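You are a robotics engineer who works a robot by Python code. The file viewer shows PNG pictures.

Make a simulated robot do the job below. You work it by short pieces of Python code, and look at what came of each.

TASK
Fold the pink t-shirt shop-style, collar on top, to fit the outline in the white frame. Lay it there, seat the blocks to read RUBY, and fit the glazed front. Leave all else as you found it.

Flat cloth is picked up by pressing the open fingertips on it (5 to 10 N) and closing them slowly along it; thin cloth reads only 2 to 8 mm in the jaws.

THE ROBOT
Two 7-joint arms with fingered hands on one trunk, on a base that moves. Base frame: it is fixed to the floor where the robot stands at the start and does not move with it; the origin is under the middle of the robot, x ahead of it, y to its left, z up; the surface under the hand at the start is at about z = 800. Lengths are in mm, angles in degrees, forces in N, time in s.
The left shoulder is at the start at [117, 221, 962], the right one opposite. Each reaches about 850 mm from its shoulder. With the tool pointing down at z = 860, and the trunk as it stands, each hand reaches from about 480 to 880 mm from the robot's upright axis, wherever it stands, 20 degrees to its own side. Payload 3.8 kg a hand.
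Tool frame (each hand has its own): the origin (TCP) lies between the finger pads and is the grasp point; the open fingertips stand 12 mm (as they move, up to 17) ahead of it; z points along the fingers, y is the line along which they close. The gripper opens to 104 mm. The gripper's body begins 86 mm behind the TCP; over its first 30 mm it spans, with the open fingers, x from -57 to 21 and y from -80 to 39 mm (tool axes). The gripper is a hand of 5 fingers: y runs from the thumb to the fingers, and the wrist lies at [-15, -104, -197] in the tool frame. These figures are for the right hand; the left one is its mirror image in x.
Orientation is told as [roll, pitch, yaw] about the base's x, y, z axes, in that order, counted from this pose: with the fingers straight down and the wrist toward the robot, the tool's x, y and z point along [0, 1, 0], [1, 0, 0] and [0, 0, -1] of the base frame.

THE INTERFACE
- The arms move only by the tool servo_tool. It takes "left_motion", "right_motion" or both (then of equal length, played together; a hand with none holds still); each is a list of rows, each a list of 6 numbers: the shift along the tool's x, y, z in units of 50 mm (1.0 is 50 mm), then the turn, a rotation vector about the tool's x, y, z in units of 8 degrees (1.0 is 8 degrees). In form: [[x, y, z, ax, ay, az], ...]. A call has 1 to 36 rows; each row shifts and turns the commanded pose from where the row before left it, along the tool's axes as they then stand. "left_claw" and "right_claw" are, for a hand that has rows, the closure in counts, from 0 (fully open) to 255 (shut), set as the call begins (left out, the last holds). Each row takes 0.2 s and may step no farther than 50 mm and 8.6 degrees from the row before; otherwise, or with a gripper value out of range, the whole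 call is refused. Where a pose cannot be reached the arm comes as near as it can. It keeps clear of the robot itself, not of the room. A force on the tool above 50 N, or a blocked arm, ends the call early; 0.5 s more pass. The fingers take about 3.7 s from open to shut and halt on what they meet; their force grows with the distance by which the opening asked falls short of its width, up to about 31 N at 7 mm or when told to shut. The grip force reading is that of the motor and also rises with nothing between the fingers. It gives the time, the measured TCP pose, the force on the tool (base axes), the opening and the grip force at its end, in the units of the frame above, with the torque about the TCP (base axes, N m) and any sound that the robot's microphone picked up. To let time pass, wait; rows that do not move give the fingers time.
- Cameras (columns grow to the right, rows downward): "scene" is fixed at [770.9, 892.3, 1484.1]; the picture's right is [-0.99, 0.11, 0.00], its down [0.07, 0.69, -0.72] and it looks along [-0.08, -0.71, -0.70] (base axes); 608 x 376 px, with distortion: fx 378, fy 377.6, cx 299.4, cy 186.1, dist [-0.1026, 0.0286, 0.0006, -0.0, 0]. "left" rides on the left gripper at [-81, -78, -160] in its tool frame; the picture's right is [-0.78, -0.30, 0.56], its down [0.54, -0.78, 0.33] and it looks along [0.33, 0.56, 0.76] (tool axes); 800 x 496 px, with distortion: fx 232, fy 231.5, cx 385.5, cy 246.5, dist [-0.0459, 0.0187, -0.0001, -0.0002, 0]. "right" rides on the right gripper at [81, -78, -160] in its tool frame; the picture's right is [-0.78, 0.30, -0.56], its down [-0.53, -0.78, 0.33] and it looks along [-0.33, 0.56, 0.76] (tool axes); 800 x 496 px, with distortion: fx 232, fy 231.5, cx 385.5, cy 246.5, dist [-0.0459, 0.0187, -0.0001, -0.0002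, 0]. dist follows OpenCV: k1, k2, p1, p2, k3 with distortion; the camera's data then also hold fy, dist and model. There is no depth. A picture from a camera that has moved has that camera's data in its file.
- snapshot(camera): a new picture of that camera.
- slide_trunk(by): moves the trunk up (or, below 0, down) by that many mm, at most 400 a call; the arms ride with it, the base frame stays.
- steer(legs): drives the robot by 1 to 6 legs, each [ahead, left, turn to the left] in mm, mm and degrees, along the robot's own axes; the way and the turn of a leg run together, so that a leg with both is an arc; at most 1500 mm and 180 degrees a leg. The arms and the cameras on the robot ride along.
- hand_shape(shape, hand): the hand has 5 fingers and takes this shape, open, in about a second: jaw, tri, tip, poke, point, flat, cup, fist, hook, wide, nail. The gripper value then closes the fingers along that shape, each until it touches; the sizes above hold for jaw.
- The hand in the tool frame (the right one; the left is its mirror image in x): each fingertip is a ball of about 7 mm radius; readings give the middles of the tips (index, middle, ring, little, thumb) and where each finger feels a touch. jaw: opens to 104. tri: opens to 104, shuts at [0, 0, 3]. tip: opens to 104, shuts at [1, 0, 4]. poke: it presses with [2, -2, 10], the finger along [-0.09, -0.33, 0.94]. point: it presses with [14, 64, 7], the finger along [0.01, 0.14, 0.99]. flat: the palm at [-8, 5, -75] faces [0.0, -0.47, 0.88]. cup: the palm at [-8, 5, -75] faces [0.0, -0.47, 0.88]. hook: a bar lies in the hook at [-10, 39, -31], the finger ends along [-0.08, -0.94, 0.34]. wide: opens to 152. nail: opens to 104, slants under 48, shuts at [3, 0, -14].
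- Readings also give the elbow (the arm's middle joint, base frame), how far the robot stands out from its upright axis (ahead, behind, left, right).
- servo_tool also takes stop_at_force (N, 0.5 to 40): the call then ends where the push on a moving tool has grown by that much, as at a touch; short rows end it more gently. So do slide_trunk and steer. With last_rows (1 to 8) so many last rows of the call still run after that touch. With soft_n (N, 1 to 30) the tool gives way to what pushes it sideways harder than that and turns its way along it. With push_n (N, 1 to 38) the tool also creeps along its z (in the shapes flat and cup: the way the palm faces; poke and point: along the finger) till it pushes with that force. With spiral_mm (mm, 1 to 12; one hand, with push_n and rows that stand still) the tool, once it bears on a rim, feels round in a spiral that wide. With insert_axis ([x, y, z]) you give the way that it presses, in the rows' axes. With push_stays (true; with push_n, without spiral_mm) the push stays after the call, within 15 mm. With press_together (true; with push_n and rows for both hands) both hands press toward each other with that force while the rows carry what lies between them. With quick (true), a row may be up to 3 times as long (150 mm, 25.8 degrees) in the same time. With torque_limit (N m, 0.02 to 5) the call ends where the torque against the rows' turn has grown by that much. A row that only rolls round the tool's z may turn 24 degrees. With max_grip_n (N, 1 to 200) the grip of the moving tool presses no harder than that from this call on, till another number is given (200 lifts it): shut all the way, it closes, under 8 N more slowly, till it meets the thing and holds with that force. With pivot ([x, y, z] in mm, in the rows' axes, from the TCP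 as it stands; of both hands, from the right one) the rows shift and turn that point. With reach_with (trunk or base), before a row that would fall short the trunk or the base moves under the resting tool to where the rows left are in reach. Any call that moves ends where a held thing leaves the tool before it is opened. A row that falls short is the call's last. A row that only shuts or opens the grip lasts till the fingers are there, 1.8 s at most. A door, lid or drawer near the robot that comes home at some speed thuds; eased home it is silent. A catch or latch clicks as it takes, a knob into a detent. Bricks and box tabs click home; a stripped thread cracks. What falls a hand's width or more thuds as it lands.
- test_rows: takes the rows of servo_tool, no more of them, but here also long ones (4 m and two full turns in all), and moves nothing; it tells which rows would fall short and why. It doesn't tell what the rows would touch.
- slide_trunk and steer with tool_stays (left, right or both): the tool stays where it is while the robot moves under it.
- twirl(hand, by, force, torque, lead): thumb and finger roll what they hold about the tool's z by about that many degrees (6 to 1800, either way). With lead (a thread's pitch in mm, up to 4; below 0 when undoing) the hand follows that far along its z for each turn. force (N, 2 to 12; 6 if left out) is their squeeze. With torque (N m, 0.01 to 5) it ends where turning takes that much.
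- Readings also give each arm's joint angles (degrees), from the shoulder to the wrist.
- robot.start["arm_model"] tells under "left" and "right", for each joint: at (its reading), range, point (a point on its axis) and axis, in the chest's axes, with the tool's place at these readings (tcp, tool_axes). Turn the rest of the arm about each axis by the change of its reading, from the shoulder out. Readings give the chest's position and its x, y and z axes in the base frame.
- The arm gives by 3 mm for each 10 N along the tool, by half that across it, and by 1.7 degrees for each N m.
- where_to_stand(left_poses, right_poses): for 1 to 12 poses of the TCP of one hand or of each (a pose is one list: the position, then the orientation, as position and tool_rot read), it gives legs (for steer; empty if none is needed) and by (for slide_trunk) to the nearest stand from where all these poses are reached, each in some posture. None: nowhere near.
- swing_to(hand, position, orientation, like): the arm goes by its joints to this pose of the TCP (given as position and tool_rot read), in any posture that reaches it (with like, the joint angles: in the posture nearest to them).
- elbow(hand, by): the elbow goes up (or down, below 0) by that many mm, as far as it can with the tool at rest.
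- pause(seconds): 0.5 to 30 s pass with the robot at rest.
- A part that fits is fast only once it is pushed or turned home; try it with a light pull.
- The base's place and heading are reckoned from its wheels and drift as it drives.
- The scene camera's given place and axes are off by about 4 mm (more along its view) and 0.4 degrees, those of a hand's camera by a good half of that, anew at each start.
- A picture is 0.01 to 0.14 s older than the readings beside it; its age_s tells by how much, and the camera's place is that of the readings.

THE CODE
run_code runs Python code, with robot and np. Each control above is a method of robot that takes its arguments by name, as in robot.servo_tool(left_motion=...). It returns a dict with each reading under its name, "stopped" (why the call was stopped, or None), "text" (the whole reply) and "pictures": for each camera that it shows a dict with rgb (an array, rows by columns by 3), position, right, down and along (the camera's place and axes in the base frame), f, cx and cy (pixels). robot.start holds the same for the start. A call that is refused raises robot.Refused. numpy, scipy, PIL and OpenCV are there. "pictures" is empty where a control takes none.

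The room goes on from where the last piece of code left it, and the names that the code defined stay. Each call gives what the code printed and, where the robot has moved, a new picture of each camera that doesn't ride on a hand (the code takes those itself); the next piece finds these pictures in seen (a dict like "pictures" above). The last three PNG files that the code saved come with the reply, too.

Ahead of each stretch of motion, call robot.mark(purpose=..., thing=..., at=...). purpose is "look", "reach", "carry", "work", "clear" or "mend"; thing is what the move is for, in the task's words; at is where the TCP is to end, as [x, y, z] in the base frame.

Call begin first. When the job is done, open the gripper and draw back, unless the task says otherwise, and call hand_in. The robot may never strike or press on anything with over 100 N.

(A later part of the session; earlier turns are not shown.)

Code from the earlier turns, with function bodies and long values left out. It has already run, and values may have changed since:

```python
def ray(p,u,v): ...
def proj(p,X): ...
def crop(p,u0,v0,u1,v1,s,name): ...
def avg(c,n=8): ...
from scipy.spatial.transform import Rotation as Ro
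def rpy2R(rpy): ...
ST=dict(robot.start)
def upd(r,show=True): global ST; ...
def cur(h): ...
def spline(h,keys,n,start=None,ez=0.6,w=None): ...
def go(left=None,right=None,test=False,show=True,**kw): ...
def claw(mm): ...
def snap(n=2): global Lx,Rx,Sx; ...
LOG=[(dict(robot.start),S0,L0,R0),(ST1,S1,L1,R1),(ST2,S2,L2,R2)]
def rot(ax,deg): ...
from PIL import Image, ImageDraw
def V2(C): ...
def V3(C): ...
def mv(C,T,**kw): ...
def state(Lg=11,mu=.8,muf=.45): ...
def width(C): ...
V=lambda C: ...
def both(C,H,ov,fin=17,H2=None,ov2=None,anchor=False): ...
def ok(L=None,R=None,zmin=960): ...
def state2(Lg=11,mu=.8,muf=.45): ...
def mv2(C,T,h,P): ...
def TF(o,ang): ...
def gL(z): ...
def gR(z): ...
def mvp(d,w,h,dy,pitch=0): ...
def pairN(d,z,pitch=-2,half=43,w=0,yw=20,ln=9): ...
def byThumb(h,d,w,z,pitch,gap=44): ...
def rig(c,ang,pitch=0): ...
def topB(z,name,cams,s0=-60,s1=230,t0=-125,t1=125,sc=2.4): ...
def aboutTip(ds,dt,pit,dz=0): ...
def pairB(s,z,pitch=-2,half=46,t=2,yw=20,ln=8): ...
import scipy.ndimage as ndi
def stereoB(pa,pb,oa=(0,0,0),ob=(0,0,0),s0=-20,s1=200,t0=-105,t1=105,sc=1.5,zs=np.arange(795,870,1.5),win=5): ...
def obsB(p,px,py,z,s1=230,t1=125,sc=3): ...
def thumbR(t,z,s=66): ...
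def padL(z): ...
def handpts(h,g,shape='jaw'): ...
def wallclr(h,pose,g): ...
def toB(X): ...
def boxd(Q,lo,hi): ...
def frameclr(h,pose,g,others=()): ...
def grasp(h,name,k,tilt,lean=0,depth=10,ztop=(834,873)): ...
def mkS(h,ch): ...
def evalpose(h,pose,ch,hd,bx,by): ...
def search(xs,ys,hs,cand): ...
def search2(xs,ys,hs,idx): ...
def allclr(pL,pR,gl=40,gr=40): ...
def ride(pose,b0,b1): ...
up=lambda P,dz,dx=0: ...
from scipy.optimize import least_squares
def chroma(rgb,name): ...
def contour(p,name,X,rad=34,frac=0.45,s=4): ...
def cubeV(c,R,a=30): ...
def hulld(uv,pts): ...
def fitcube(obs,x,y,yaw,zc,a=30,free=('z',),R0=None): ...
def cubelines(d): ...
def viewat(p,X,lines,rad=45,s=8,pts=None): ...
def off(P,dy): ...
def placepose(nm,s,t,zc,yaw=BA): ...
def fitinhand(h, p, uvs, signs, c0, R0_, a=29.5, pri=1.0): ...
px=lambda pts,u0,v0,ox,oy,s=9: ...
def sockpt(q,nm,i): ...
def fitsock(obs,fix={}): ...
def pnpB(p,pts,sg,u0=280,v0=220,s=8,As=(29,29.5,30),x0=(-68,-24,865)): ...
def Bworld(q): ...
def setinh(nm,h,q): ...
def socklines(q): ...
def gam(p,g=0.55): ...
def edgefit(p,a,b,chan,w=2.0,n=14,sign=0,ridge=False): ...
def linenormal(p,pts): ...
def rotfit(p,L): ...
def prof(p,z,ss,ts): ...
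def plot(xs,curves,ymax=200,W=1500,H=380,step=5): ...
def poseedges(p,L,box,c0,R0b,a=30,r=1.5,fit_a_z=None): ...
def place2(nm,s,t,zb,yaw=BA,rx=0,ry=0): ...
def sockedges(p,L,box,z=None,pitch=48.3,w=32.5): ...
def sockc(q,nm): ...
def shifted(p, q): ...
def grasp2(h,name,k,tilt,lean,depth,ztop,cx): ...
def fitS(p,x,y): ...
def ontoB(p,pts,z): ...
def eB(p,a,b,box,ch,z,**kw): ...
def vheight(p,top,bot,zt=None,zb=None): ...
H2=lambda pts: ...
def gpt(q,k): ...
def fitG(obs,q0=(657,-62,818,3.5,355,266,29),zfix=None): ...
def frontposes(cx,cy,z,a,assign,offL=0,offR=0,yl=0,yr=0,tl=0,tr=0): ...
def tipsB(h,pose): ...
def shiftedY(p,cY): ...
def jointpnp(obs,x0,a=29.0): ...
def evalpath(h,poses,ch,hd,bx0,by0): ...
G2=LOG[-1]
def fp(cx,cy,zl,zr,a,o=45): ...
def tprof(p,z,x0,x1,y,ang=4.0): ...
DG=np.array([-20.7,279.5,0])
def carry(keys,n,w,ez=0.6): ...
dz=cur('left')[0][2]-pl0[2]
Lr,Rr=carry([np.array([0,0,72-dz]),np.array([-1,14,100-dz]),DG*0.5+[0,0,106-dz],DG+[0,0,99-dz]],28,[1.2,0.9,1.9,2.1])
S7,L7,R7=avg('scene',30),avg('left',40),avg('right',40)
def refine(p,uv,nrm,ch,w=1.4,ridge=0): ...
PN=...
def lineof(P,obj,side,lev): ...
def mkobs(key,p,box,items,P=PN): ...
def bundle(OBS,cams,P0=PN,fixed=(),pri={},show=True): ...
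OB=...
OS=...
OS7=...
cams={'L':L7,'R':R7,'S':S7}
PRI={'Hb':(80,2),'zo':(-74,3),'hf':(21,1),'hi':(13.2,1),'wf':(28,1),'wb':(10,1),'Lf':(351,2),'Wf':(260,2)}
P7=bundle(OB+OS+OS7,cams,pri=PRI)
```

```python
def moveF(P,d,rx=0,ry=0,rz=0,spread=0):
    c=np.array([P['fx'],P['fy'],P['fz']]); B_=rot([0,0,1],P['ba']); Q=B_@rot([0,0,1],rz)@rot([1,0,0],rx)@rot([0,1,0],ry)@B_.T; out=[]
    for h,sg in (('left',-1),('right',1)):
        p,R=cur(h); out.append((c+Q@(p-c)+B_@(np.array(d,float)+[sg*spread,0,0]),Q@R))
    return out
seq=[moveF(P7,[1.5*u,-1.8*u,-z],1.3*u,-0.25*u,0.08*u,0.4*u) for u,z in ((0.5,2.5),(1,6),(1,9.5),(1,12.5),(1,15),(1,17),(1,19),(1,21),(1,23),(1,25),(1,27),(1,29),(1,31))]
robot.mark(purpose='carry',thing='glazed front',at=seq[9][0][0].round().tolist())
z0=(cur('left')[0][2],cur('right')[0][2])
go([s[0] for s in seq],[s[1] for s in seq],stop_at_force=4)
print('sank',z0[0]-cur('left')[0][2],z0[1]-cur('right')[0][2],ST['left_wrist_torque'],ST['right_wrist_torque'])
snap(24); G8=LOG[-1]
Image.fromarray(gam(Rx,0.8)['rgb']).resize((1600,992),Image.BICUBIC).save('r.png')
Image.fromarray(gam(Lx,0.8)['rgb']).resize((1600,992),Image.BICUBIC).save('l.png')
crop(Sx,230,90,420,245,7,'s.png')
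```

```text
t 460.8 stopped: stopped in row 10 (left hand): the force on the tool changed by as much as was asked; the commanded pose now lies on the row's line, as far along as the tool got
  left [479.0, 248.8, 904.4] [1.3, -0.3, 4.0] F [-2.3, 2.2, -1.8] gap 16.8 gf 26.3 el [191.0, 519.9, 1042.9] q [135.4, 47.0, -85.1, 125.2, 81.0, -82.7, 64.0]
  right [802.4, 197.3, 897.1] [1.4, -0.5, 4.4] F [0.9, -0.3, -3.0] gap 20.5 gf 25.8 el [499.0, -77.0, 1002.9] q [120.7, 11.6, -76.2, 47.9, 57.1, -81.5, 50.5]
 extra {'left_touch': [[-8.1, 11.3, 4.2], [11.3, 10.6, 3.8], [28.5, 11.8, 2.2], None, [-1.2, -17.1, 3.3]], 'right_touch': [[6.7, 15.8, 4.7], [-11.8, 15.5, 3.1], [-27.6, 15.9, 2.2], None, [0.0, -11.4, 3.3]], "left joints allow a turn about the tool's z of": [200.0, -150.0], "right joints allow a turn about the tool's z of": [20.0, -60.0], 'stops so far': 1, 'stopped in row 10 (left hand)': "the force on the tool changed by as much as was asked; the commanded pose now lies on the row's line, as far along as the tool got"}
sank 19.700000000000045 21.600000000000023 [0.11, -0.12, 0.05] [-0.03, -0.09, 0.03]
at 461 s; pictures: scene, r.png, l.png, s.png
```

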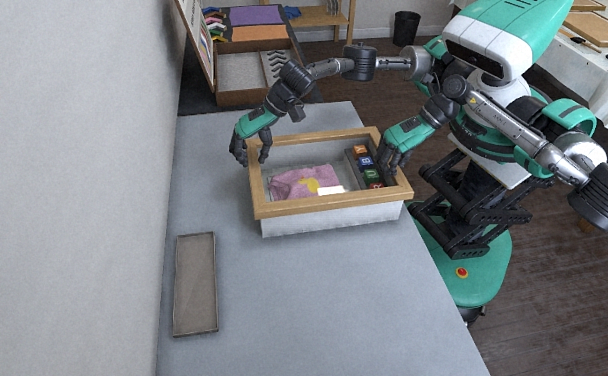

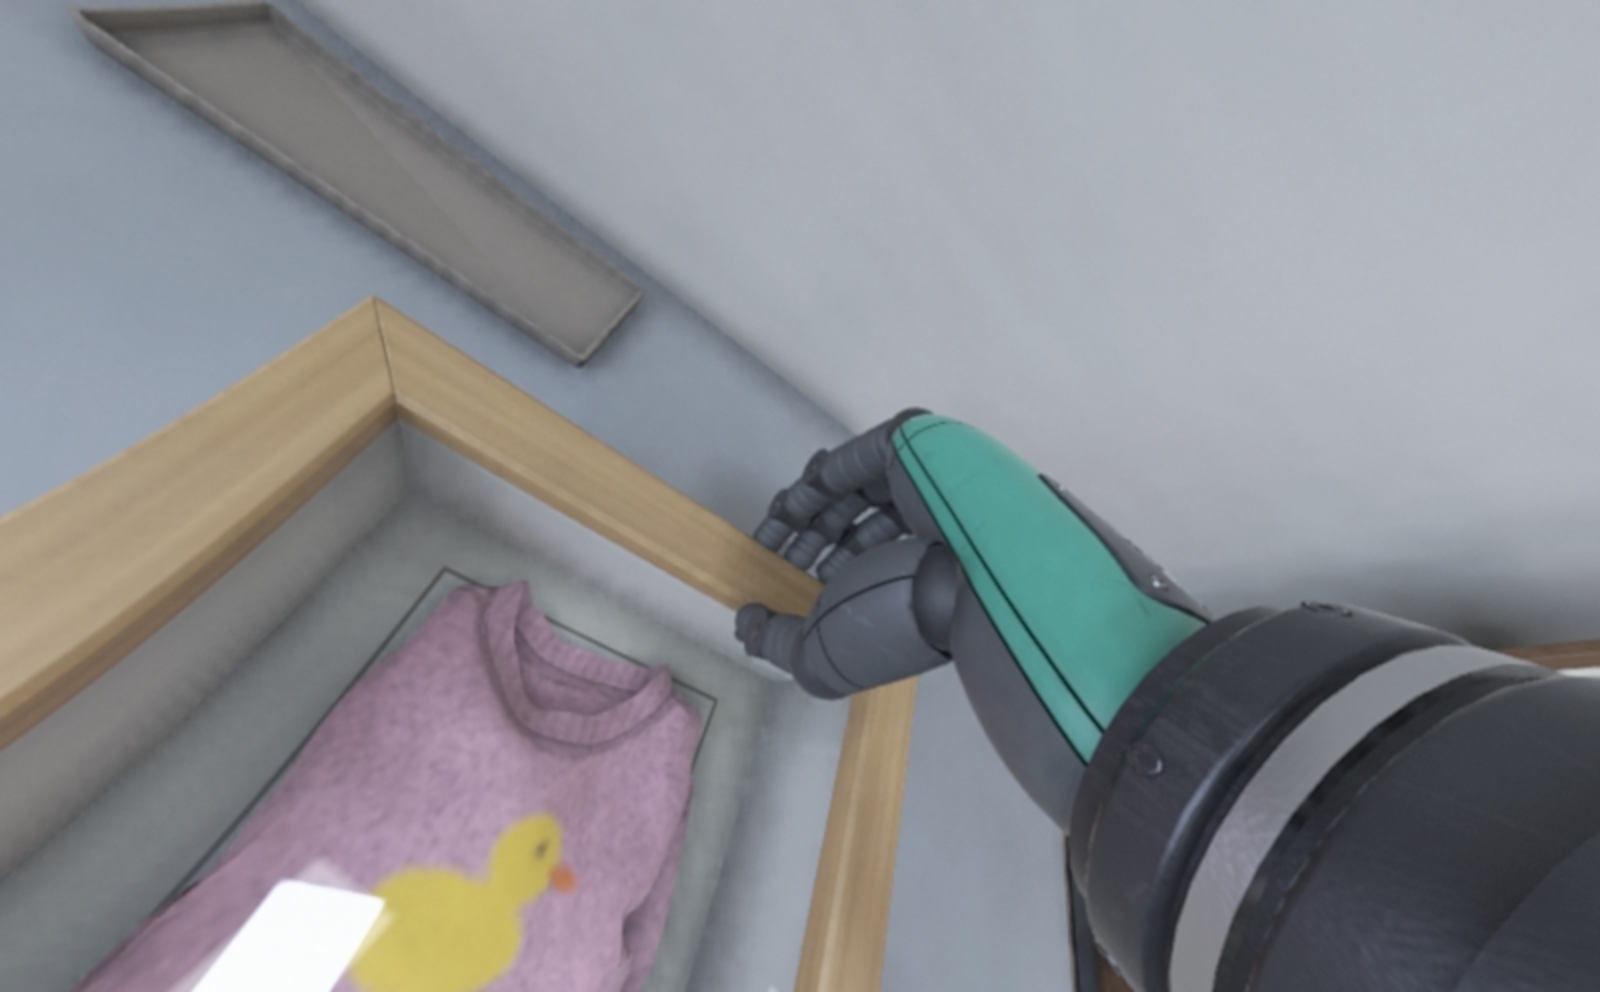

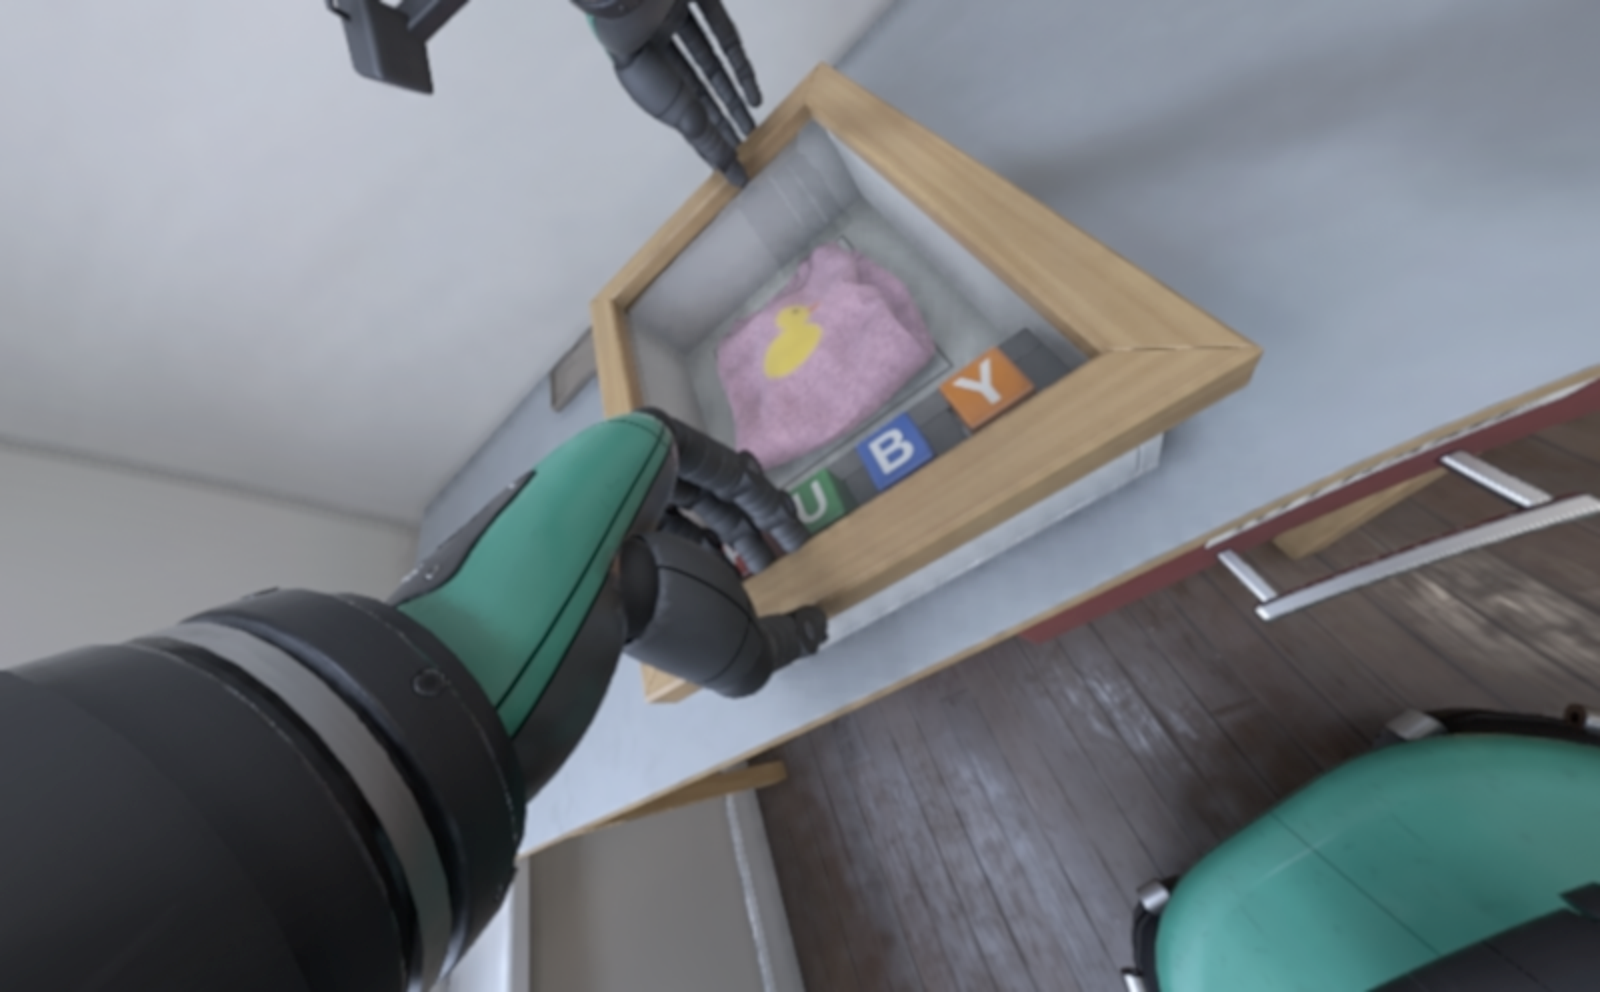

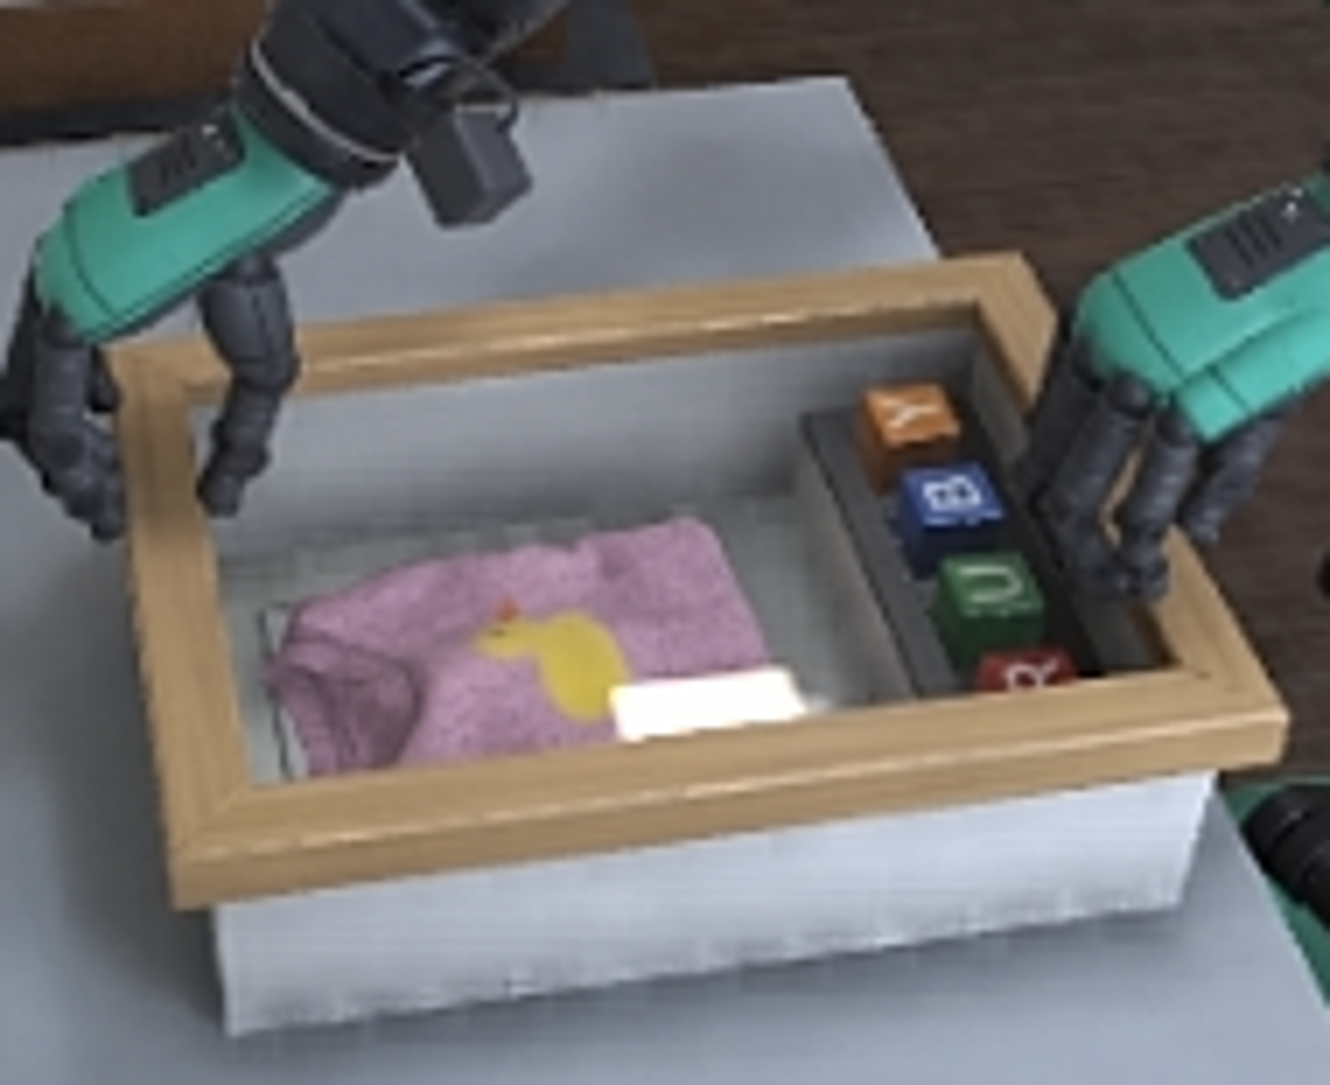

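```python
CC={'L':[-1.2,-2.0,-3.2,0.2,0.1,-0.1],'R':[-0.3,0.7,-2.4,-0.2,-0.5,0.1],'S':[1.5,1.2,-3.9,-0.1,0.4,0.0]}
def corr(p,v):
    q=dict(p); R=Ro.from_rotvec(np.radians(v[3:])).as_matrix(); q['position']=np.array(p['position'])+v[:3]
    for k in ('right','down','along'): q[k]=R@np.array(p[k])
    return q
def anchors(OBS,P):
    A=[]
    for key,obj,side,lev,r,w in OBS:
        if obj=='b' and lev not in('ol','ob'): continue
        v=CC[key]; o=np.array(cams[key]['position'])+v[:3]; r=Ro.from_rotvec(np.radians(v[3:])).as_matrix()@r
        X,d=lineof(P,obj,side,lev); A.append((key,obj,side,lev,np.linalg.lstsq(np.c_[d,-r],o-X,rcond=None)[0][0]))
    return A
AN=anchors(OB+OS+OS7,P7)
def autoobs(pics,P,A,w=2.5,name=None):
    out=[]; dbg={k:[] for k in pics}
    for key,obj,side,lev,t in A:
        p=pics[key]; pc=corr(p,CC[key]); X,d=lineof(P,obj,side,lev); q=proj(pc,np.array([X+t*d,X+(t+1)*d]))
        H_,W_=p['rgb'].shape[:2]
        if not(4<q[0][0]<W_-4 and 4<q[0][1]<H_-4): continue
        e=(q[1]-q[0])/np.linalg.norm(q[1]-q[0]); n=np.array([-e[1],e[0]]); ch='c' if obj=='f' else 'l'
        u=refine(p,q[0],n,ch,w=w*(0.7 if key=='S' else 1),ridge=lev=='ol'); u=refine(p,u,n,ch,w=1.4,ridge=lev=='ol')
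        out.append((key,obj,side,lev,ray(p,*u),p['f'])); dbg[key].append(u)
    return out
def refit(pics,Pp,A=None):
    FIX=('bx','by','ba','Lb','Wb','wb','Hb','olf','zo','Lf','Wf','wf','hi','hf')
    for it in range(2):
        O_=autoobs(pics,Pp,A or AN,w=3 if it==0 else 2)
        pc={k:corr(p,CC[k]) for k,p in pics.items()}
        O2=[(k,a,b,c,Ro.from_rotvec(np.radians(CC[k][3:])).as_matrix()@r,w) for k,a,b,c,r,w in O_]
        OS2=[(k,a,b,c,Ro.from_rotvec(np.radians(CC[k][3:])).as_matrix()@r,w) for k,a,b,c,r,w in OS]
        Pp=bundle(O2+OS2,pc,P0=Pp,fixed=FIX,show=it==1)
    return Pp
P7b=refit({'L':L7,'R':R7,'S':S7},P7)
Pp=dict(P7,fx=P7['fx']+1.8,fy=P7['fy']-1.6,fz=P7['fz']-20.6,frx=0.2,fry=0)
P8=refit({'S':G8[1],'L':G8[2],'R':G8[3]},Pp)
```

```text
front - frame: ds,dt,gap [-1.78  1.65 17.29] dyaw -0.2 rx,ry -1.28 0.29
{'bx': 639.8, 'by': 222.0, 'ba': 4.1, 'Lb': 326.6, 'Wb': 236.6, 'wb': 9.3, 'Hb': 81.3, 'olf': 129.1, 'zo': -73.5, 'fx': 638.0, 'fy': 223.6, 'fz': 918.3, 'fa': 3.9, 'frx': -1.3, 'fry': 0.3, 'Lf': 352.2, 'Wf': 262.0, 'wf': 27.8, 'hi': 12.4, 'hf': 21.0}
cams [[-0.1, -0.4, -0.3, 0.2, -0.1, 0.1], [-0.1, -0.8, 0.4, 0.2, -0.0, 0.0], [1.0, -0.2, -0.2, 0.0, 0.1, -0.0]]
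rms 0.23 worst [(('S', 'f', 'F', 'it'), -0.8), (('S', 'f', 'F', 'it'), -0.7), (('L', 'f', 'N', 'it'), 0.7), (('L', 'f', 'N', 'it'), 0.6), (('S', 'f', 'F', 'ot'), 0.5), (('S', 'b', 'F', 'ot'), 0.5)]
front - frame: ds,dt,gap [-1.77  1.66 17.3 ] dyaw -0.2 rx,ry -1.28 0.29
front - frame: ds,dt,gap [-0.01 -0.43 -3.22] dyaw -0.0 rx,ry 1.1 0.15
{'bx': 639.8, 'by': 222.0, 'ba': 4.1, 'Lb': 326.6, 'Wb': 236.6, 'wb': 9.3, 'Hb': 81.3, 'olf': 129.1, 'zo': -73.5, 'fx': 639.9, 'fy': 221.6, 'fz': 897.8, 'fa': 4.1, 'frx': 1.1, 'fry': 0.1, 'Lf': 352.2, 'Wf': 262.0, 'wf': 27.8, 'hi': 12.4, 'hf': 21.0}
cams [[1.3, -0.2, -0.1, 0.0, 0.1, -0.0], [-0.5, -0.1, -0.3, 0.1, -0.1, 0.1], [-0.1, -1.7, 0.7, 0.4, -0.1, 0.1]]
rms 0.27 worst [(('S', 'f', 'F', 'it'), -0.9), (('L', 'f', 'N', 'it'), 0.7), (('L', 'f', 'F', 'ib'), -0.7), (('L', 'f', 'N', 'ob'), -0.7), (('S', 'f', 'F', 'it'), -0.7), (('L', 'f', 'N', 'ob'), -0.6)]
front - frame: ds,dt,gap [-0.01 -0.45 -3.24] dyaw -0.0 rx,ry 1.1 0.14
at 461 s; pictures: none, as the robot has not moved
```

```python
seq=[moveF(P8,[0,1.6*u,-z],-0.5*v) for u,v,z in ((0.6,0,-0.5),(1,0,0),(1,0.3,1.2),(1,0.6,2.5),(1,1,3.8),(1,1,5),(1,1,6.2),(1,1,7.4),(1,1,8.6))]
robot.mark(purpose='work',thing='glazed front',at=seq[5][0][0].round().tolist())
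z0=(cur('left')[0][2],cur('right')[0][2])
go([s[0] for s in seq],[s[1] for s in seq],stop_at_force=6)
print('sank',z0[0]-cur('left')[0][2],z0[1]-cur('right')[0][2],ST['left_wrist_torque'],ST['right_wrist_torque'])
snap(24); G9=LOG[-1]
sk=(z0[0]-cur('left')[0][2]+z0[1]-cur('right')[0][2])/2
P9=refit({'S':G9[1],'L':G9[2],'R':G9[3]},dict(P8,fy=P8['fy']+1.2,fz=P8['fz']-sk,frx=0.5))
crop(Sx,230,90,420,245,7,'s.png')
```

```text
t 463.1 stopped: stopped in row 9 (right hand): the force on the tool changed by as much as was asked; the commanded pose now lies on the row's line, as far along as the tool got
  left [478.8, 249.3, 899.9] [0.8, -0.3, 3.9] F [-2.2, 0.0, 0.5] gap 16.8 gf 26.3 el [189.0, 522.1, 1038.9] q [134.5, 47.6, -85.1, 125.6, 80.5, -82.0, 64.0]
  right [802.5, 198.8, 894.2] [0.8, -0.4, 4.0] F [1.4, -0.8, -0.3] gap 20.5 gf 26.1 el [498.2, -71.8, 1002.0] q [120.5, 10.6, -76.4, 46.6, 56.5, -81.7, 50.5]
 extra {'left_touch': [[-6.4, 12.3, 3.8], [11.6, 11.5, 3.3], [26.9, 10.8, 2.2], None, [1.0, -15.9, 2.7]], 'right_touch': [[5.8, 16.6, 4.6], [-10.9, 15.6, 2.9], [-28.2, 15.6, 1.0], None, [-0.8, -12.4, 3.6]], "left joints allow a turn about the tool's z of": [210.0, -150.0], "right joints allow a turn about the tool's z of": [20.0, -60.0], 'stops so far': 1, 'stopped in row 9 (right hand)': "the force on the tool changed by as much as was asked; the commanded pose now lies on the row's line, as far along as the tool got"}
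sank 4.5 2.8999999999999773 [0.09, -0.1, -0.01] [-0.04, -0.13, 0.06]
front - frame: ds,dt,gap [ 0.07  0.96 -6.71] dyaw -0.08 rx,ry -0.14 0.11
{'bx': 639.8, 'by': 222.0, 'ba': 4.1, 'Lb': 326.6, 'Wb': 236.6, 'wb': 9.3, 'Hb': 81.3, 'olf': 129.1, 'zo': -73.5, 'fx': 639.8, 'fy': 223.0, 'fz': 894.3, 'fa': 4.0, 'frx': -0.1, 'fry': 0.1, 'Lf': 352.2, 'Wf': 262.0, 'wf': 27.8, 'hi': 12.4, 'hf': 21.0}
cams [[1.7, -0.1, -0.4, 0.0, 0.1, -0.0], [-0.5, -0.0, -0.2, 0.1, -0.1, 0.1], [0.0, -1.5, 0.7, 0.3, -0.0, 0.0]]
rms 0.24 worst [(('S', 'f', 'F', 'it'), -0.8), (('L', 'f', 'N', 'ob'), -0.6), (('S', 'f', 'F', 'it'), -0.6), (('L', 'f', 'N', 'it'), 0.6), (('L', 'f', 'N', 'ob'), -0.6), (('S', 'f', 'F', 'ot'), 0.5)]
front - frame: ds,dt,gap [ 0.07  0.95 -6.72] dyaw -0.08 rx,ry -0.13 0.11
at 463 s; pictures: scene, s.png
```

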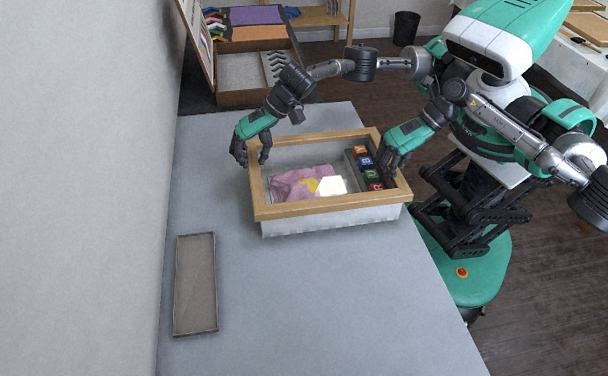

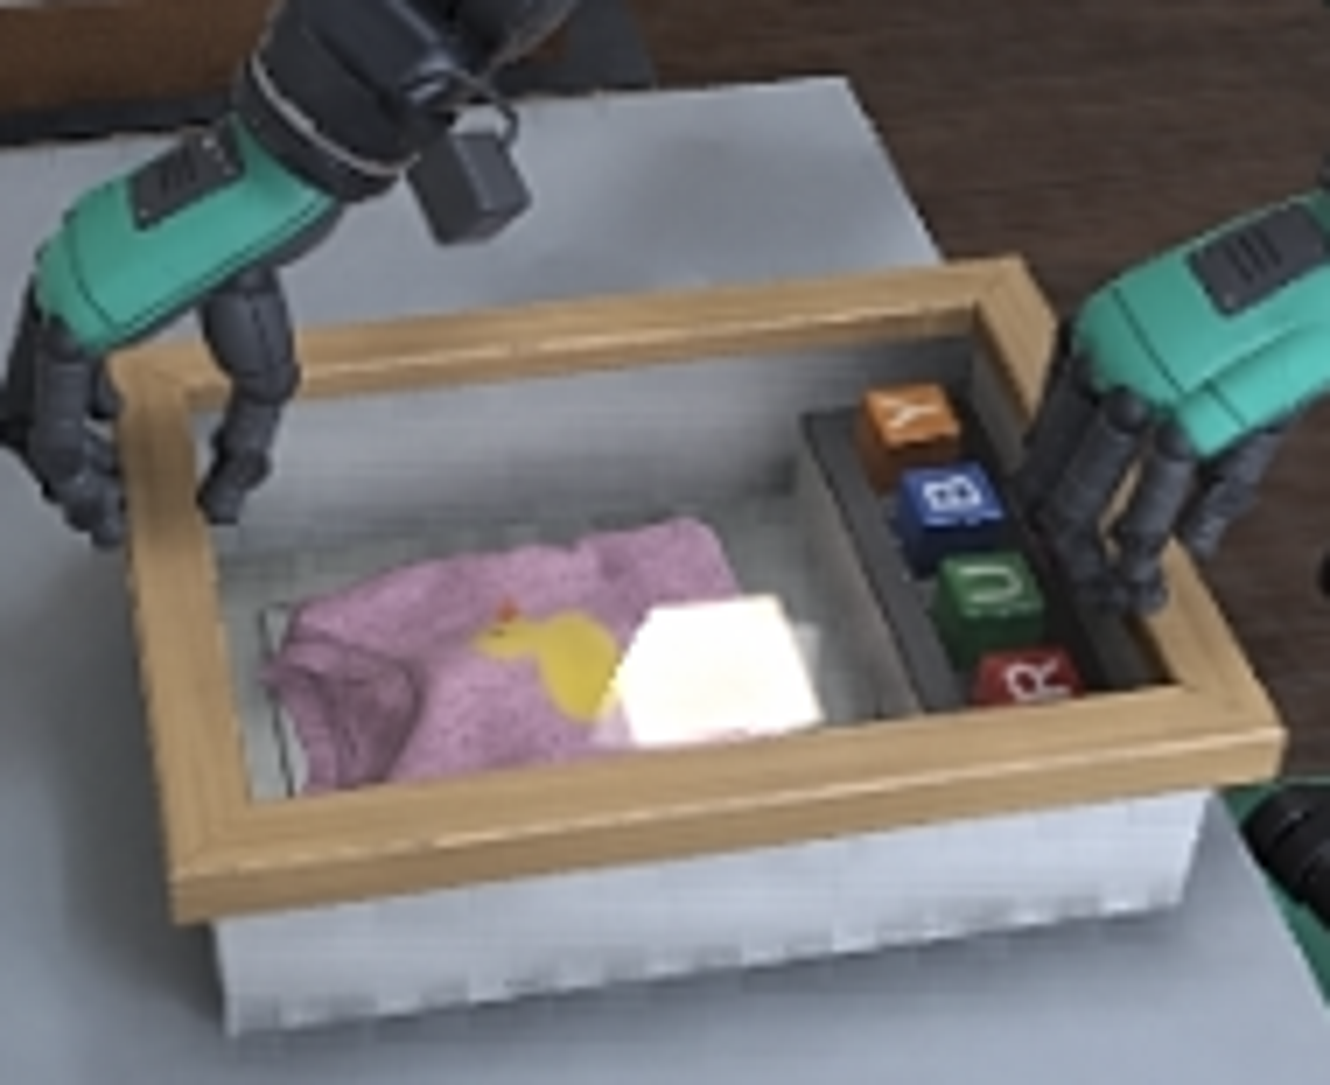

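```python
z0=(cur('left')[0][2],cur('right')[0][2])
robot.mark(purpose='work',thing='glazed front',at=(cur('left')[0]-[0,0,2]).round().tolist())
r=upd(robot.servo_tool(left_motion=[[0]*6]*6,right_motion=[[0]*6]*6,push_n=11))
print('sank',z0[0]-cur('left')[0][2],z0[1]-cur('right')[0][2]); print([l for l in r['text'].split('\n') if 'sound' in l or 'heard' in l or 'click' in l])
snap(24); G10=LOG[-1]
P10=refit({'S':G10[1],'L':G10[2],'R':G10[3]},dict(P9,fz=P9['fz']-0.5))
crop(Sx,230,90,420,245,7,'s.png')
```

```text
t 464.5 stopped: None
  left [478.8, 249.3, 899.4] [0.7, -0.6, 3.9] F [-1.0, -0.1, 8.2] gap 17.2 gf 26.6 el [189.0, 521.9, 1037.9] q [134.2, 47.7, -85.2, 125.7, 80.0, -81.7, 64.1]
  right [802.1, 198.6, 893.8] [0.9, -0.6, 4.0] F [4.7, 1.0, 7.9] gap 20.8 gf 26.2 el [498.3, -73.0, 1000.9] q [120.2, 10.9, -76.3, 47.0, 56.3, -81.4, 50.7]
 extra {'left_mean force': [-0.85, -0.29, 6.28], 'left_touch': [[-7.0, 11.9, 3.8], [11.4, 11.5, 4.3], [26.5, 11.2, 1.9], None, [0.1, -15.6, 2.7]], 'right_mean force': [3.82, 0.69, 5.89], 'right_touch': [[6.4, 15.6, 3.3], [-11.0, 16.8, 3.1], [-28.4, 15.8, 1.2], None, [0.2, -12.8, 4.1]], "left joints allow a turn about the tool's z of": [210.0, -150.0], "right joints allow a turn about the tool's z of": [20.0, -60.0], 'stops so far': 1}
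sank 0.5 0.40000000000009095
[]
front - frame: ds,dt,gap [ 0.09  0.93 -6.75] dyaw -0.08 rx,ry -0.14 0.09
{'bx': 639.8, 'by': 222.0, 'ba': 4.1, 'Lb': 326.6, 'Wb': 236.6, 'wb': 9.3, 'Hb': 81.3, 'olf': 129.1, 'zo': -73.5, 'fx': 639.9, 'fy': 223.0, 'fz': 894.3, 'fa': 4.0, 'frx': -0.1, 'fry': 0.1, 'Lf': 352.2, 'Wf': 262.0, 'wf': 27.8, 'hi': 12.4, 'hf': 21.0}
cams [[1.9, -0.3, -0.4, 0.0, 0.1, -0.1], [-0.4, 0.1, -0.1, 0.0, -0.1, 0.1], [-0.1, -1.7, 0.7, 0.4, -0.1, 0.0]]
rms 0.24 worst [(('S', 'f', 'F', 'it'), -0.9), (('S', 'f', 'F', 'it'), -0.7), (('L', 'f', 'N', 'ob'), -0.6), (('L', 'f', 'N', 'it'), 0.6), (('L', 'f', 'N', 'ob'), -0.5), (('L', 'f', 'N', 'ob'), -0.5)]
front - frame: ds,dt,gap [ 0.09  0.93 -6.75] dyaw -0.08 rx,ry -0.15 0.09
at 465 s; pictures: scene, s.png
```

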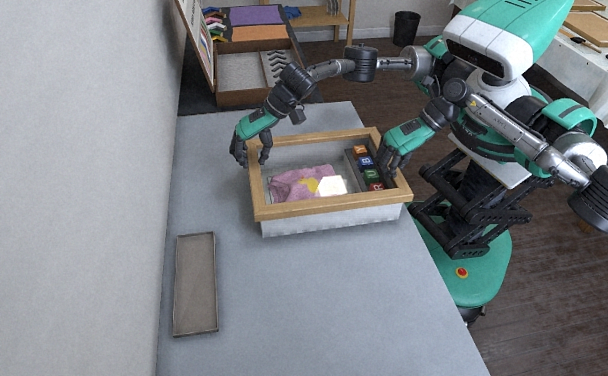

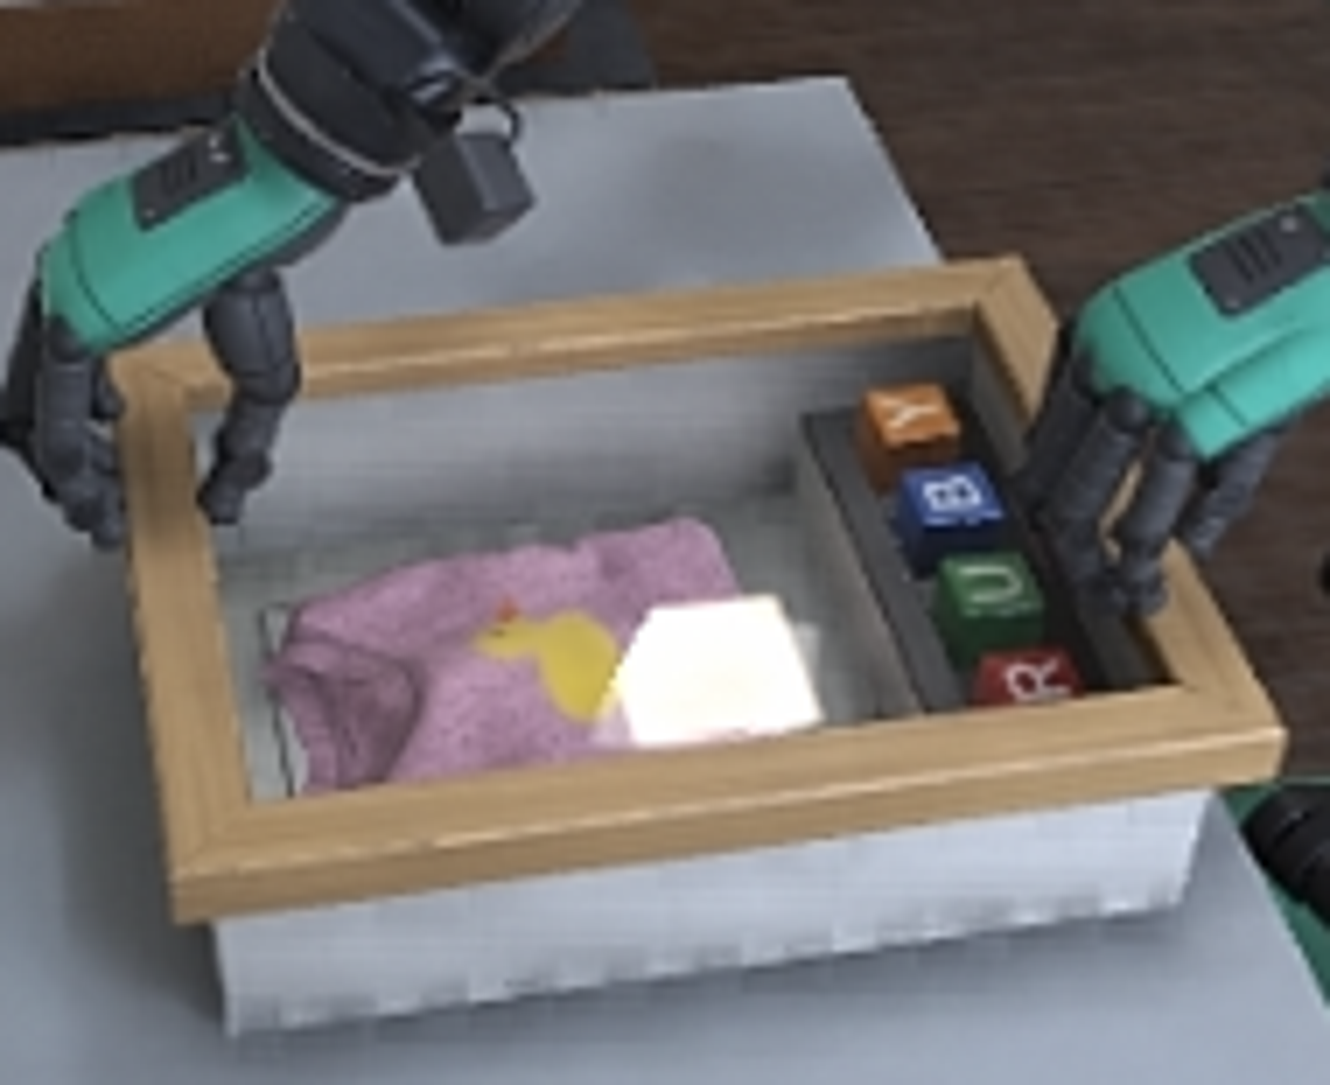

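```python
z0=(cur('left')[0][2],cur('right')[0][2])
r=upd(robot.servo_tool(left_motion=[[0]*6]*8,right_motion=[[0]*6]*8,push_n=19))
print('sank',z0[0]-cur('left')[0][2],z0[1]-cur('right')[0][2]); print([l for l in r['text'].split('\n') if 'sound' in l or 'heard' in l or 'click' in l])
snap(24); G11=LOG[-1]
P11=refit({'S':G11[1],'L':G11[2],'R':G11[3]},P10)
```

```text
t 466.5 stopped: None
  left [478.8, 249.1, 899.0] [0.5, -1.1, 4.0] F [0.5, 0.6, 15.7] gap 17.2 gf 26.0 el [188.0, 523.1, 1036.9] q [133.9, 48.0, -85.2, 126.1, 79.4, -81.3, 64.4]
  right [801.7, 198.5, 893.5] [1.1, -0.8, 4.1] F [5.0, 0.4, 16.0] gap 21.1 gf 26.4 el [498.2, -74.0, 999.8] q [120.0, 10.9, -76.1, 47.0, 56.1, -81.2, 50.7]
 extra {'left_mean force': [-0.11, 0.43, 14.98], 'left_touch': [[-6.7, 11.8, 4.5], [10.5, 11.2, 6.0], [28.4, 11.6, 1.3], None, [0.7, -16.4, 3.0]], 'right_mean force': [4.78, 0.42, 14.41], 'right_touch': [[6.1, 16.6, 3.8], [-10.9, 15.9, 2.9], [-27.4, 16.0, 0.6], None, [1.2, -14.6, 5.4]], "left joints allow a turn about the tool's z of": [210.0, -150.0], "right joints allow a turn about the tool's z of": [20.0, -60.0], 'stops so far': 1}
sank 0.39999999999997726 0.2999999999999545
[]
front - frame: ds,dt,gap [ 0.05  0.97 -6.67] dyaw -0.1 rx,ry -0.15 0.11
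{'bx': 639.8, 'by': 222.0, 'ba': 4.1, 'Lb': 326.6, 'Wb': 236.6, 'wb': 9.3, 'Hb': 81.3, 'olf': 129.1, 'zo': -73.5, 'fx': 639.8, 'fy': 223.0, 'fz': 894.3, 'fa': 4.0, 'frx': -0.1, 'fry': 0.1, 'Lf': 352.2, 'Wf': 262.0, 'wf': 27.8, 'hi': 12.4, 'hf': 21.0}
cams [[1.5, -0.2, -0.4, 0.0, 0.1, -0.0], [-0.2, 0.1, -0.1, 0.0, -0.1, 0.1], [0.1, -1.6, 0.9, 0.3, -0.1, 0.1]]
rms 0.24 worst [(('S', 'f', 'F', 'it'), -0.9), (('S', 'f', 'F', 'it'), -0.7), (('L', 'f', 'N', 'it'), 0.6), (('L', 'f', 'N', 'ob'), -0.6), (('L', 'f', 'N', 'ob'), -0.5), (('S', 'f', 'F', 'ot'), 0.5)]
front - frame: ds,dt,gap [ 0.04  0.97 -6.68] dyaw -0.1 rx,ry -0.15 0.11
at 467 s; pictures: scene
```

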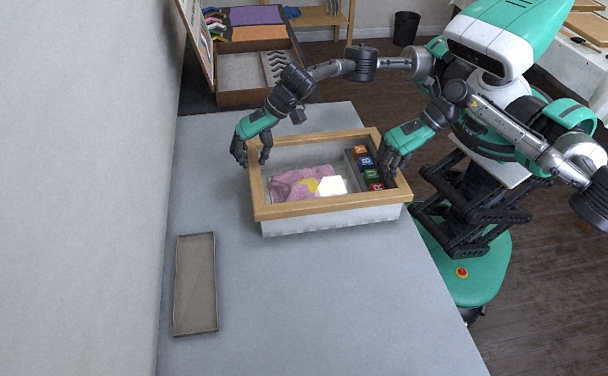

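```python
pl,Rl=cur('left'); pr,Rr_=cur('right')
robot.mark(purpose='clear',thing='glazed front',at=(pl+[0,0,4]).round().tolist())
go([(pl+[0,0,z],Rl) for z in (2,4)],[(pr+[0,0,z],Rr_) for z in (2,4)])
pl,Rl=cur('left'); pr,Rr_=cur('right')
eL=(np.array([470,380,1010.]),rpy2R([0,0,-8])); eR=(np.array([660,-20,1010.]),rpy2R([0,0,18]))
sl=(pl+[0,0,2],Rl); sr=(pr+[0,0,2],Rr_)
Lr=[(pl+[0,0,z],Rl) for z in (0.3,0.6,1,2)]+spline('left',[(pl+[0,0,45],Rl),eL],14,start=sl,w=[1,2.2])
Rr=[(pr+[0,0,z],Rr_) for z in (0.3,0.6,1,2)]+spline('right',[(pr+[0,0,45],Rr_),eR],14,start=sr,w=[1,2.2])
print(ok(Lr,Rr)); _=go(Lr,Rr,test=True)
```

```text
t 467.1 stopped: None
  left [478.8, 249.0, 899.2] [0.5, -0.8, 3.9] F [0.0, 0.4, 9.0] gap 17.2 gf 26.2 el [188.0, 523.1, 1036.9] q [134.0, 47.9, -85.0, 125.9, 79.8, -81.6, 64.2]
  right [802.0, 198.5, 893.6] [0.9, -0.6, 4.0] F [2.4, -0.3, 10.0] gap 21.1 gf 26.2 el [498.0, -73.2, 999.9] q [120.2, 10.8, -76.0, 46.9, 56.1, -81.5, 50.6]
 extra {'left_touch': [[-6.6, 11.8, 4.1], [11.1, 11.6, 5.7], [28.4, 11.4, 0.9], None, [-0.1, -16.1, 2.4]], 'right_touch': [[5.7, 16.0, 4.2], [-11.1, 15.6, 3.4], [-28.2, 15.6, 1.5], None, [-0.2, -12.9, 3.4]], "left joints allow a turn about the tool's z of": [210.0, -150.0], "right joints allow a turn about the tool's z of": [20.0, -60.0], 'stops so far': 1}
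left err 0.0 lowest elbow [ 124.  545. 1033.] max y 545.0 end [ 124.  545. 1033.] q end [137.  60. -75. 107.  99. -86.  23.] max q4 126.0
right err 0.0 lowest elbow [ 497.  -73. 1001.] max y -56.0 end [ 442. -318. 1034.] q end [137.  60. -77. 102.  83. -94.  43.] max q4 102.0
hands 207
True
every row is in reach
left fingertips at the last pose, as now bent (base frame): [[484.0, 372.0, 1000.0], [488.0, 390.0, 1000.0], [490.0, 405.0, 1004.0], [489.0, 420.0, 1016.0], [450.0, 383.0, 1001.0]]
right fingertips at the last pose, as now bent (base frame): [[678.0, -8.0, 1000.0], [684.0, -24.0, 1001.0], [690.0, -40.0, 1004.0], [690.0, -54.0, 1016.0], [646.0, -25.0, 1002.0]]
left_motion max step 21.5 1.6
right_motion max step 41.3 1.9
at 467 s; pictures: scene
```

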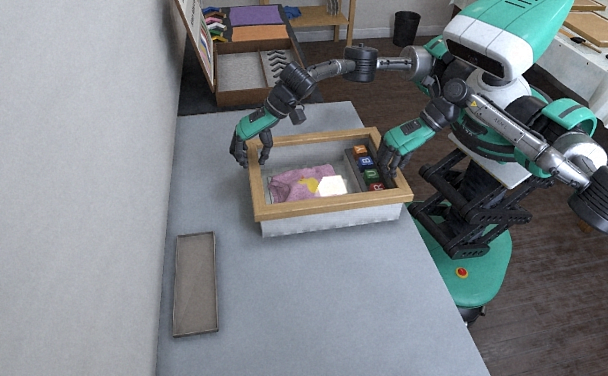

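```python
pl,Rl=cur('left'); pr,Rr_=cur('right'); zs=(3,5,6,6)
robot.mark(purpose='clear',thing='glazed front',at=eL[0].round().tolist())
go([(pl+[0,0,z],Rl) for z in zs],[(pr+[0,0,z],Rr_) for z in zs],left_claw=claw(50),right_claw=claw(50),max_grip_n=200)
if ST['left_finger_gap']>40 and ST['right_finger_gap']>40:
    pl,Rl=cur('left'); pr,Rr_=cur('right')
    Lr=spline('left',[(pl+[0,0,48],Rl),eL],15,w=[1,2.2]); Rr=spline('right',[(pr+[0,0,48],Rr_),eR],15,w=[1,2.2])
    if ok(Lr,Rr): go(Lr,Rr)
snap(24); G12=LOG[-1]
Image.fromarray(gam(Rx,0.8)['rgb']).resize((1600,992),Image.BICUBIC).save('r.png')
Image.fromarray(gam(Lx,0.8)['rgb']).resize((1600,992),Image.BICUBIC).save('l.png')
crop(Sx,230,90,420,245,7,'s.png')
```

```text
t 469.1 stopped: None
  left [478.3, 248.9, 899.6] [0.3, -0.4, 4.0] F [-0.2, -0.2, 0.9] gap 48.8 gf 0.1 el [188.0, 521.8, 1037.1] q [134.0, 47.9, -84.7, 125.8, 80.3, -81.9, 64.2]
  right [801.2, 198.9, 893.8] [0.8, -0.3, 3.9] F [-1.3, 0.2, 1.8] gap 50.5 gf 0.1 el [498.0, -72.9, 1000.9] q [120.2, 10.8, -76.0, 47.1, 56.2, -82.0, 50.8]
 extra {'left_touch': [None, [6.9, 32.6, 13.2], None, None, None], 'right_touch': [None, None, None, None, [3.8, -36.9, 11.7]], "left joints allow a turn about the tool's z of": [210.0, -150.0], "right joints allow a turn about the tool's z of": [20.0, -60.0], 'stops so far': 1}
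left err 0.0 lowest elbow [ 125.  546. 1033.] max y 546.0 end [ 125.  546. 1033.] q end [137.  61. -75. 107.  99. -86.  23.] max q4 125.0
right err 0.0 lowest elbow [ 497.  -71. 1004.] max y -55.0 end [ 443. -318. 1034.] q end [137.  60. -77. 102.  84. -94.  43.] max q4 102.0
hands 207
t 473.2 stopped: None
  left [471.0, 379.3, 1009.8] [0.1, -0.1, -8.1] F [-0.1, -0.3, -0.5] gap 49.8 gf 0.0 el [128.0, 545.9, 1030.2] q [135.6, 60.3, -73.1, 107.0, 98.4, -86.7, 23.1]
  right [661.7, -21.2, 1009.4] [-0.2, 0.2, 18.2] F [-0.6, 0.1, -0.1] gap 50.8 gf 0.1 el [460.8, -304.0, 1005.0] q [123.4, 56.9, -59.5, 101.8, 76.9, -101.3, 41.2]
 extra {"left joints allow a turn about the tool's z of": [100.0, -110.0], "right joints allow a turn about the tool's z of": [110.0, -110.0], 'stops so far': 1}
at 473 s; pictures: scene, r.png, l.png, s.png
```

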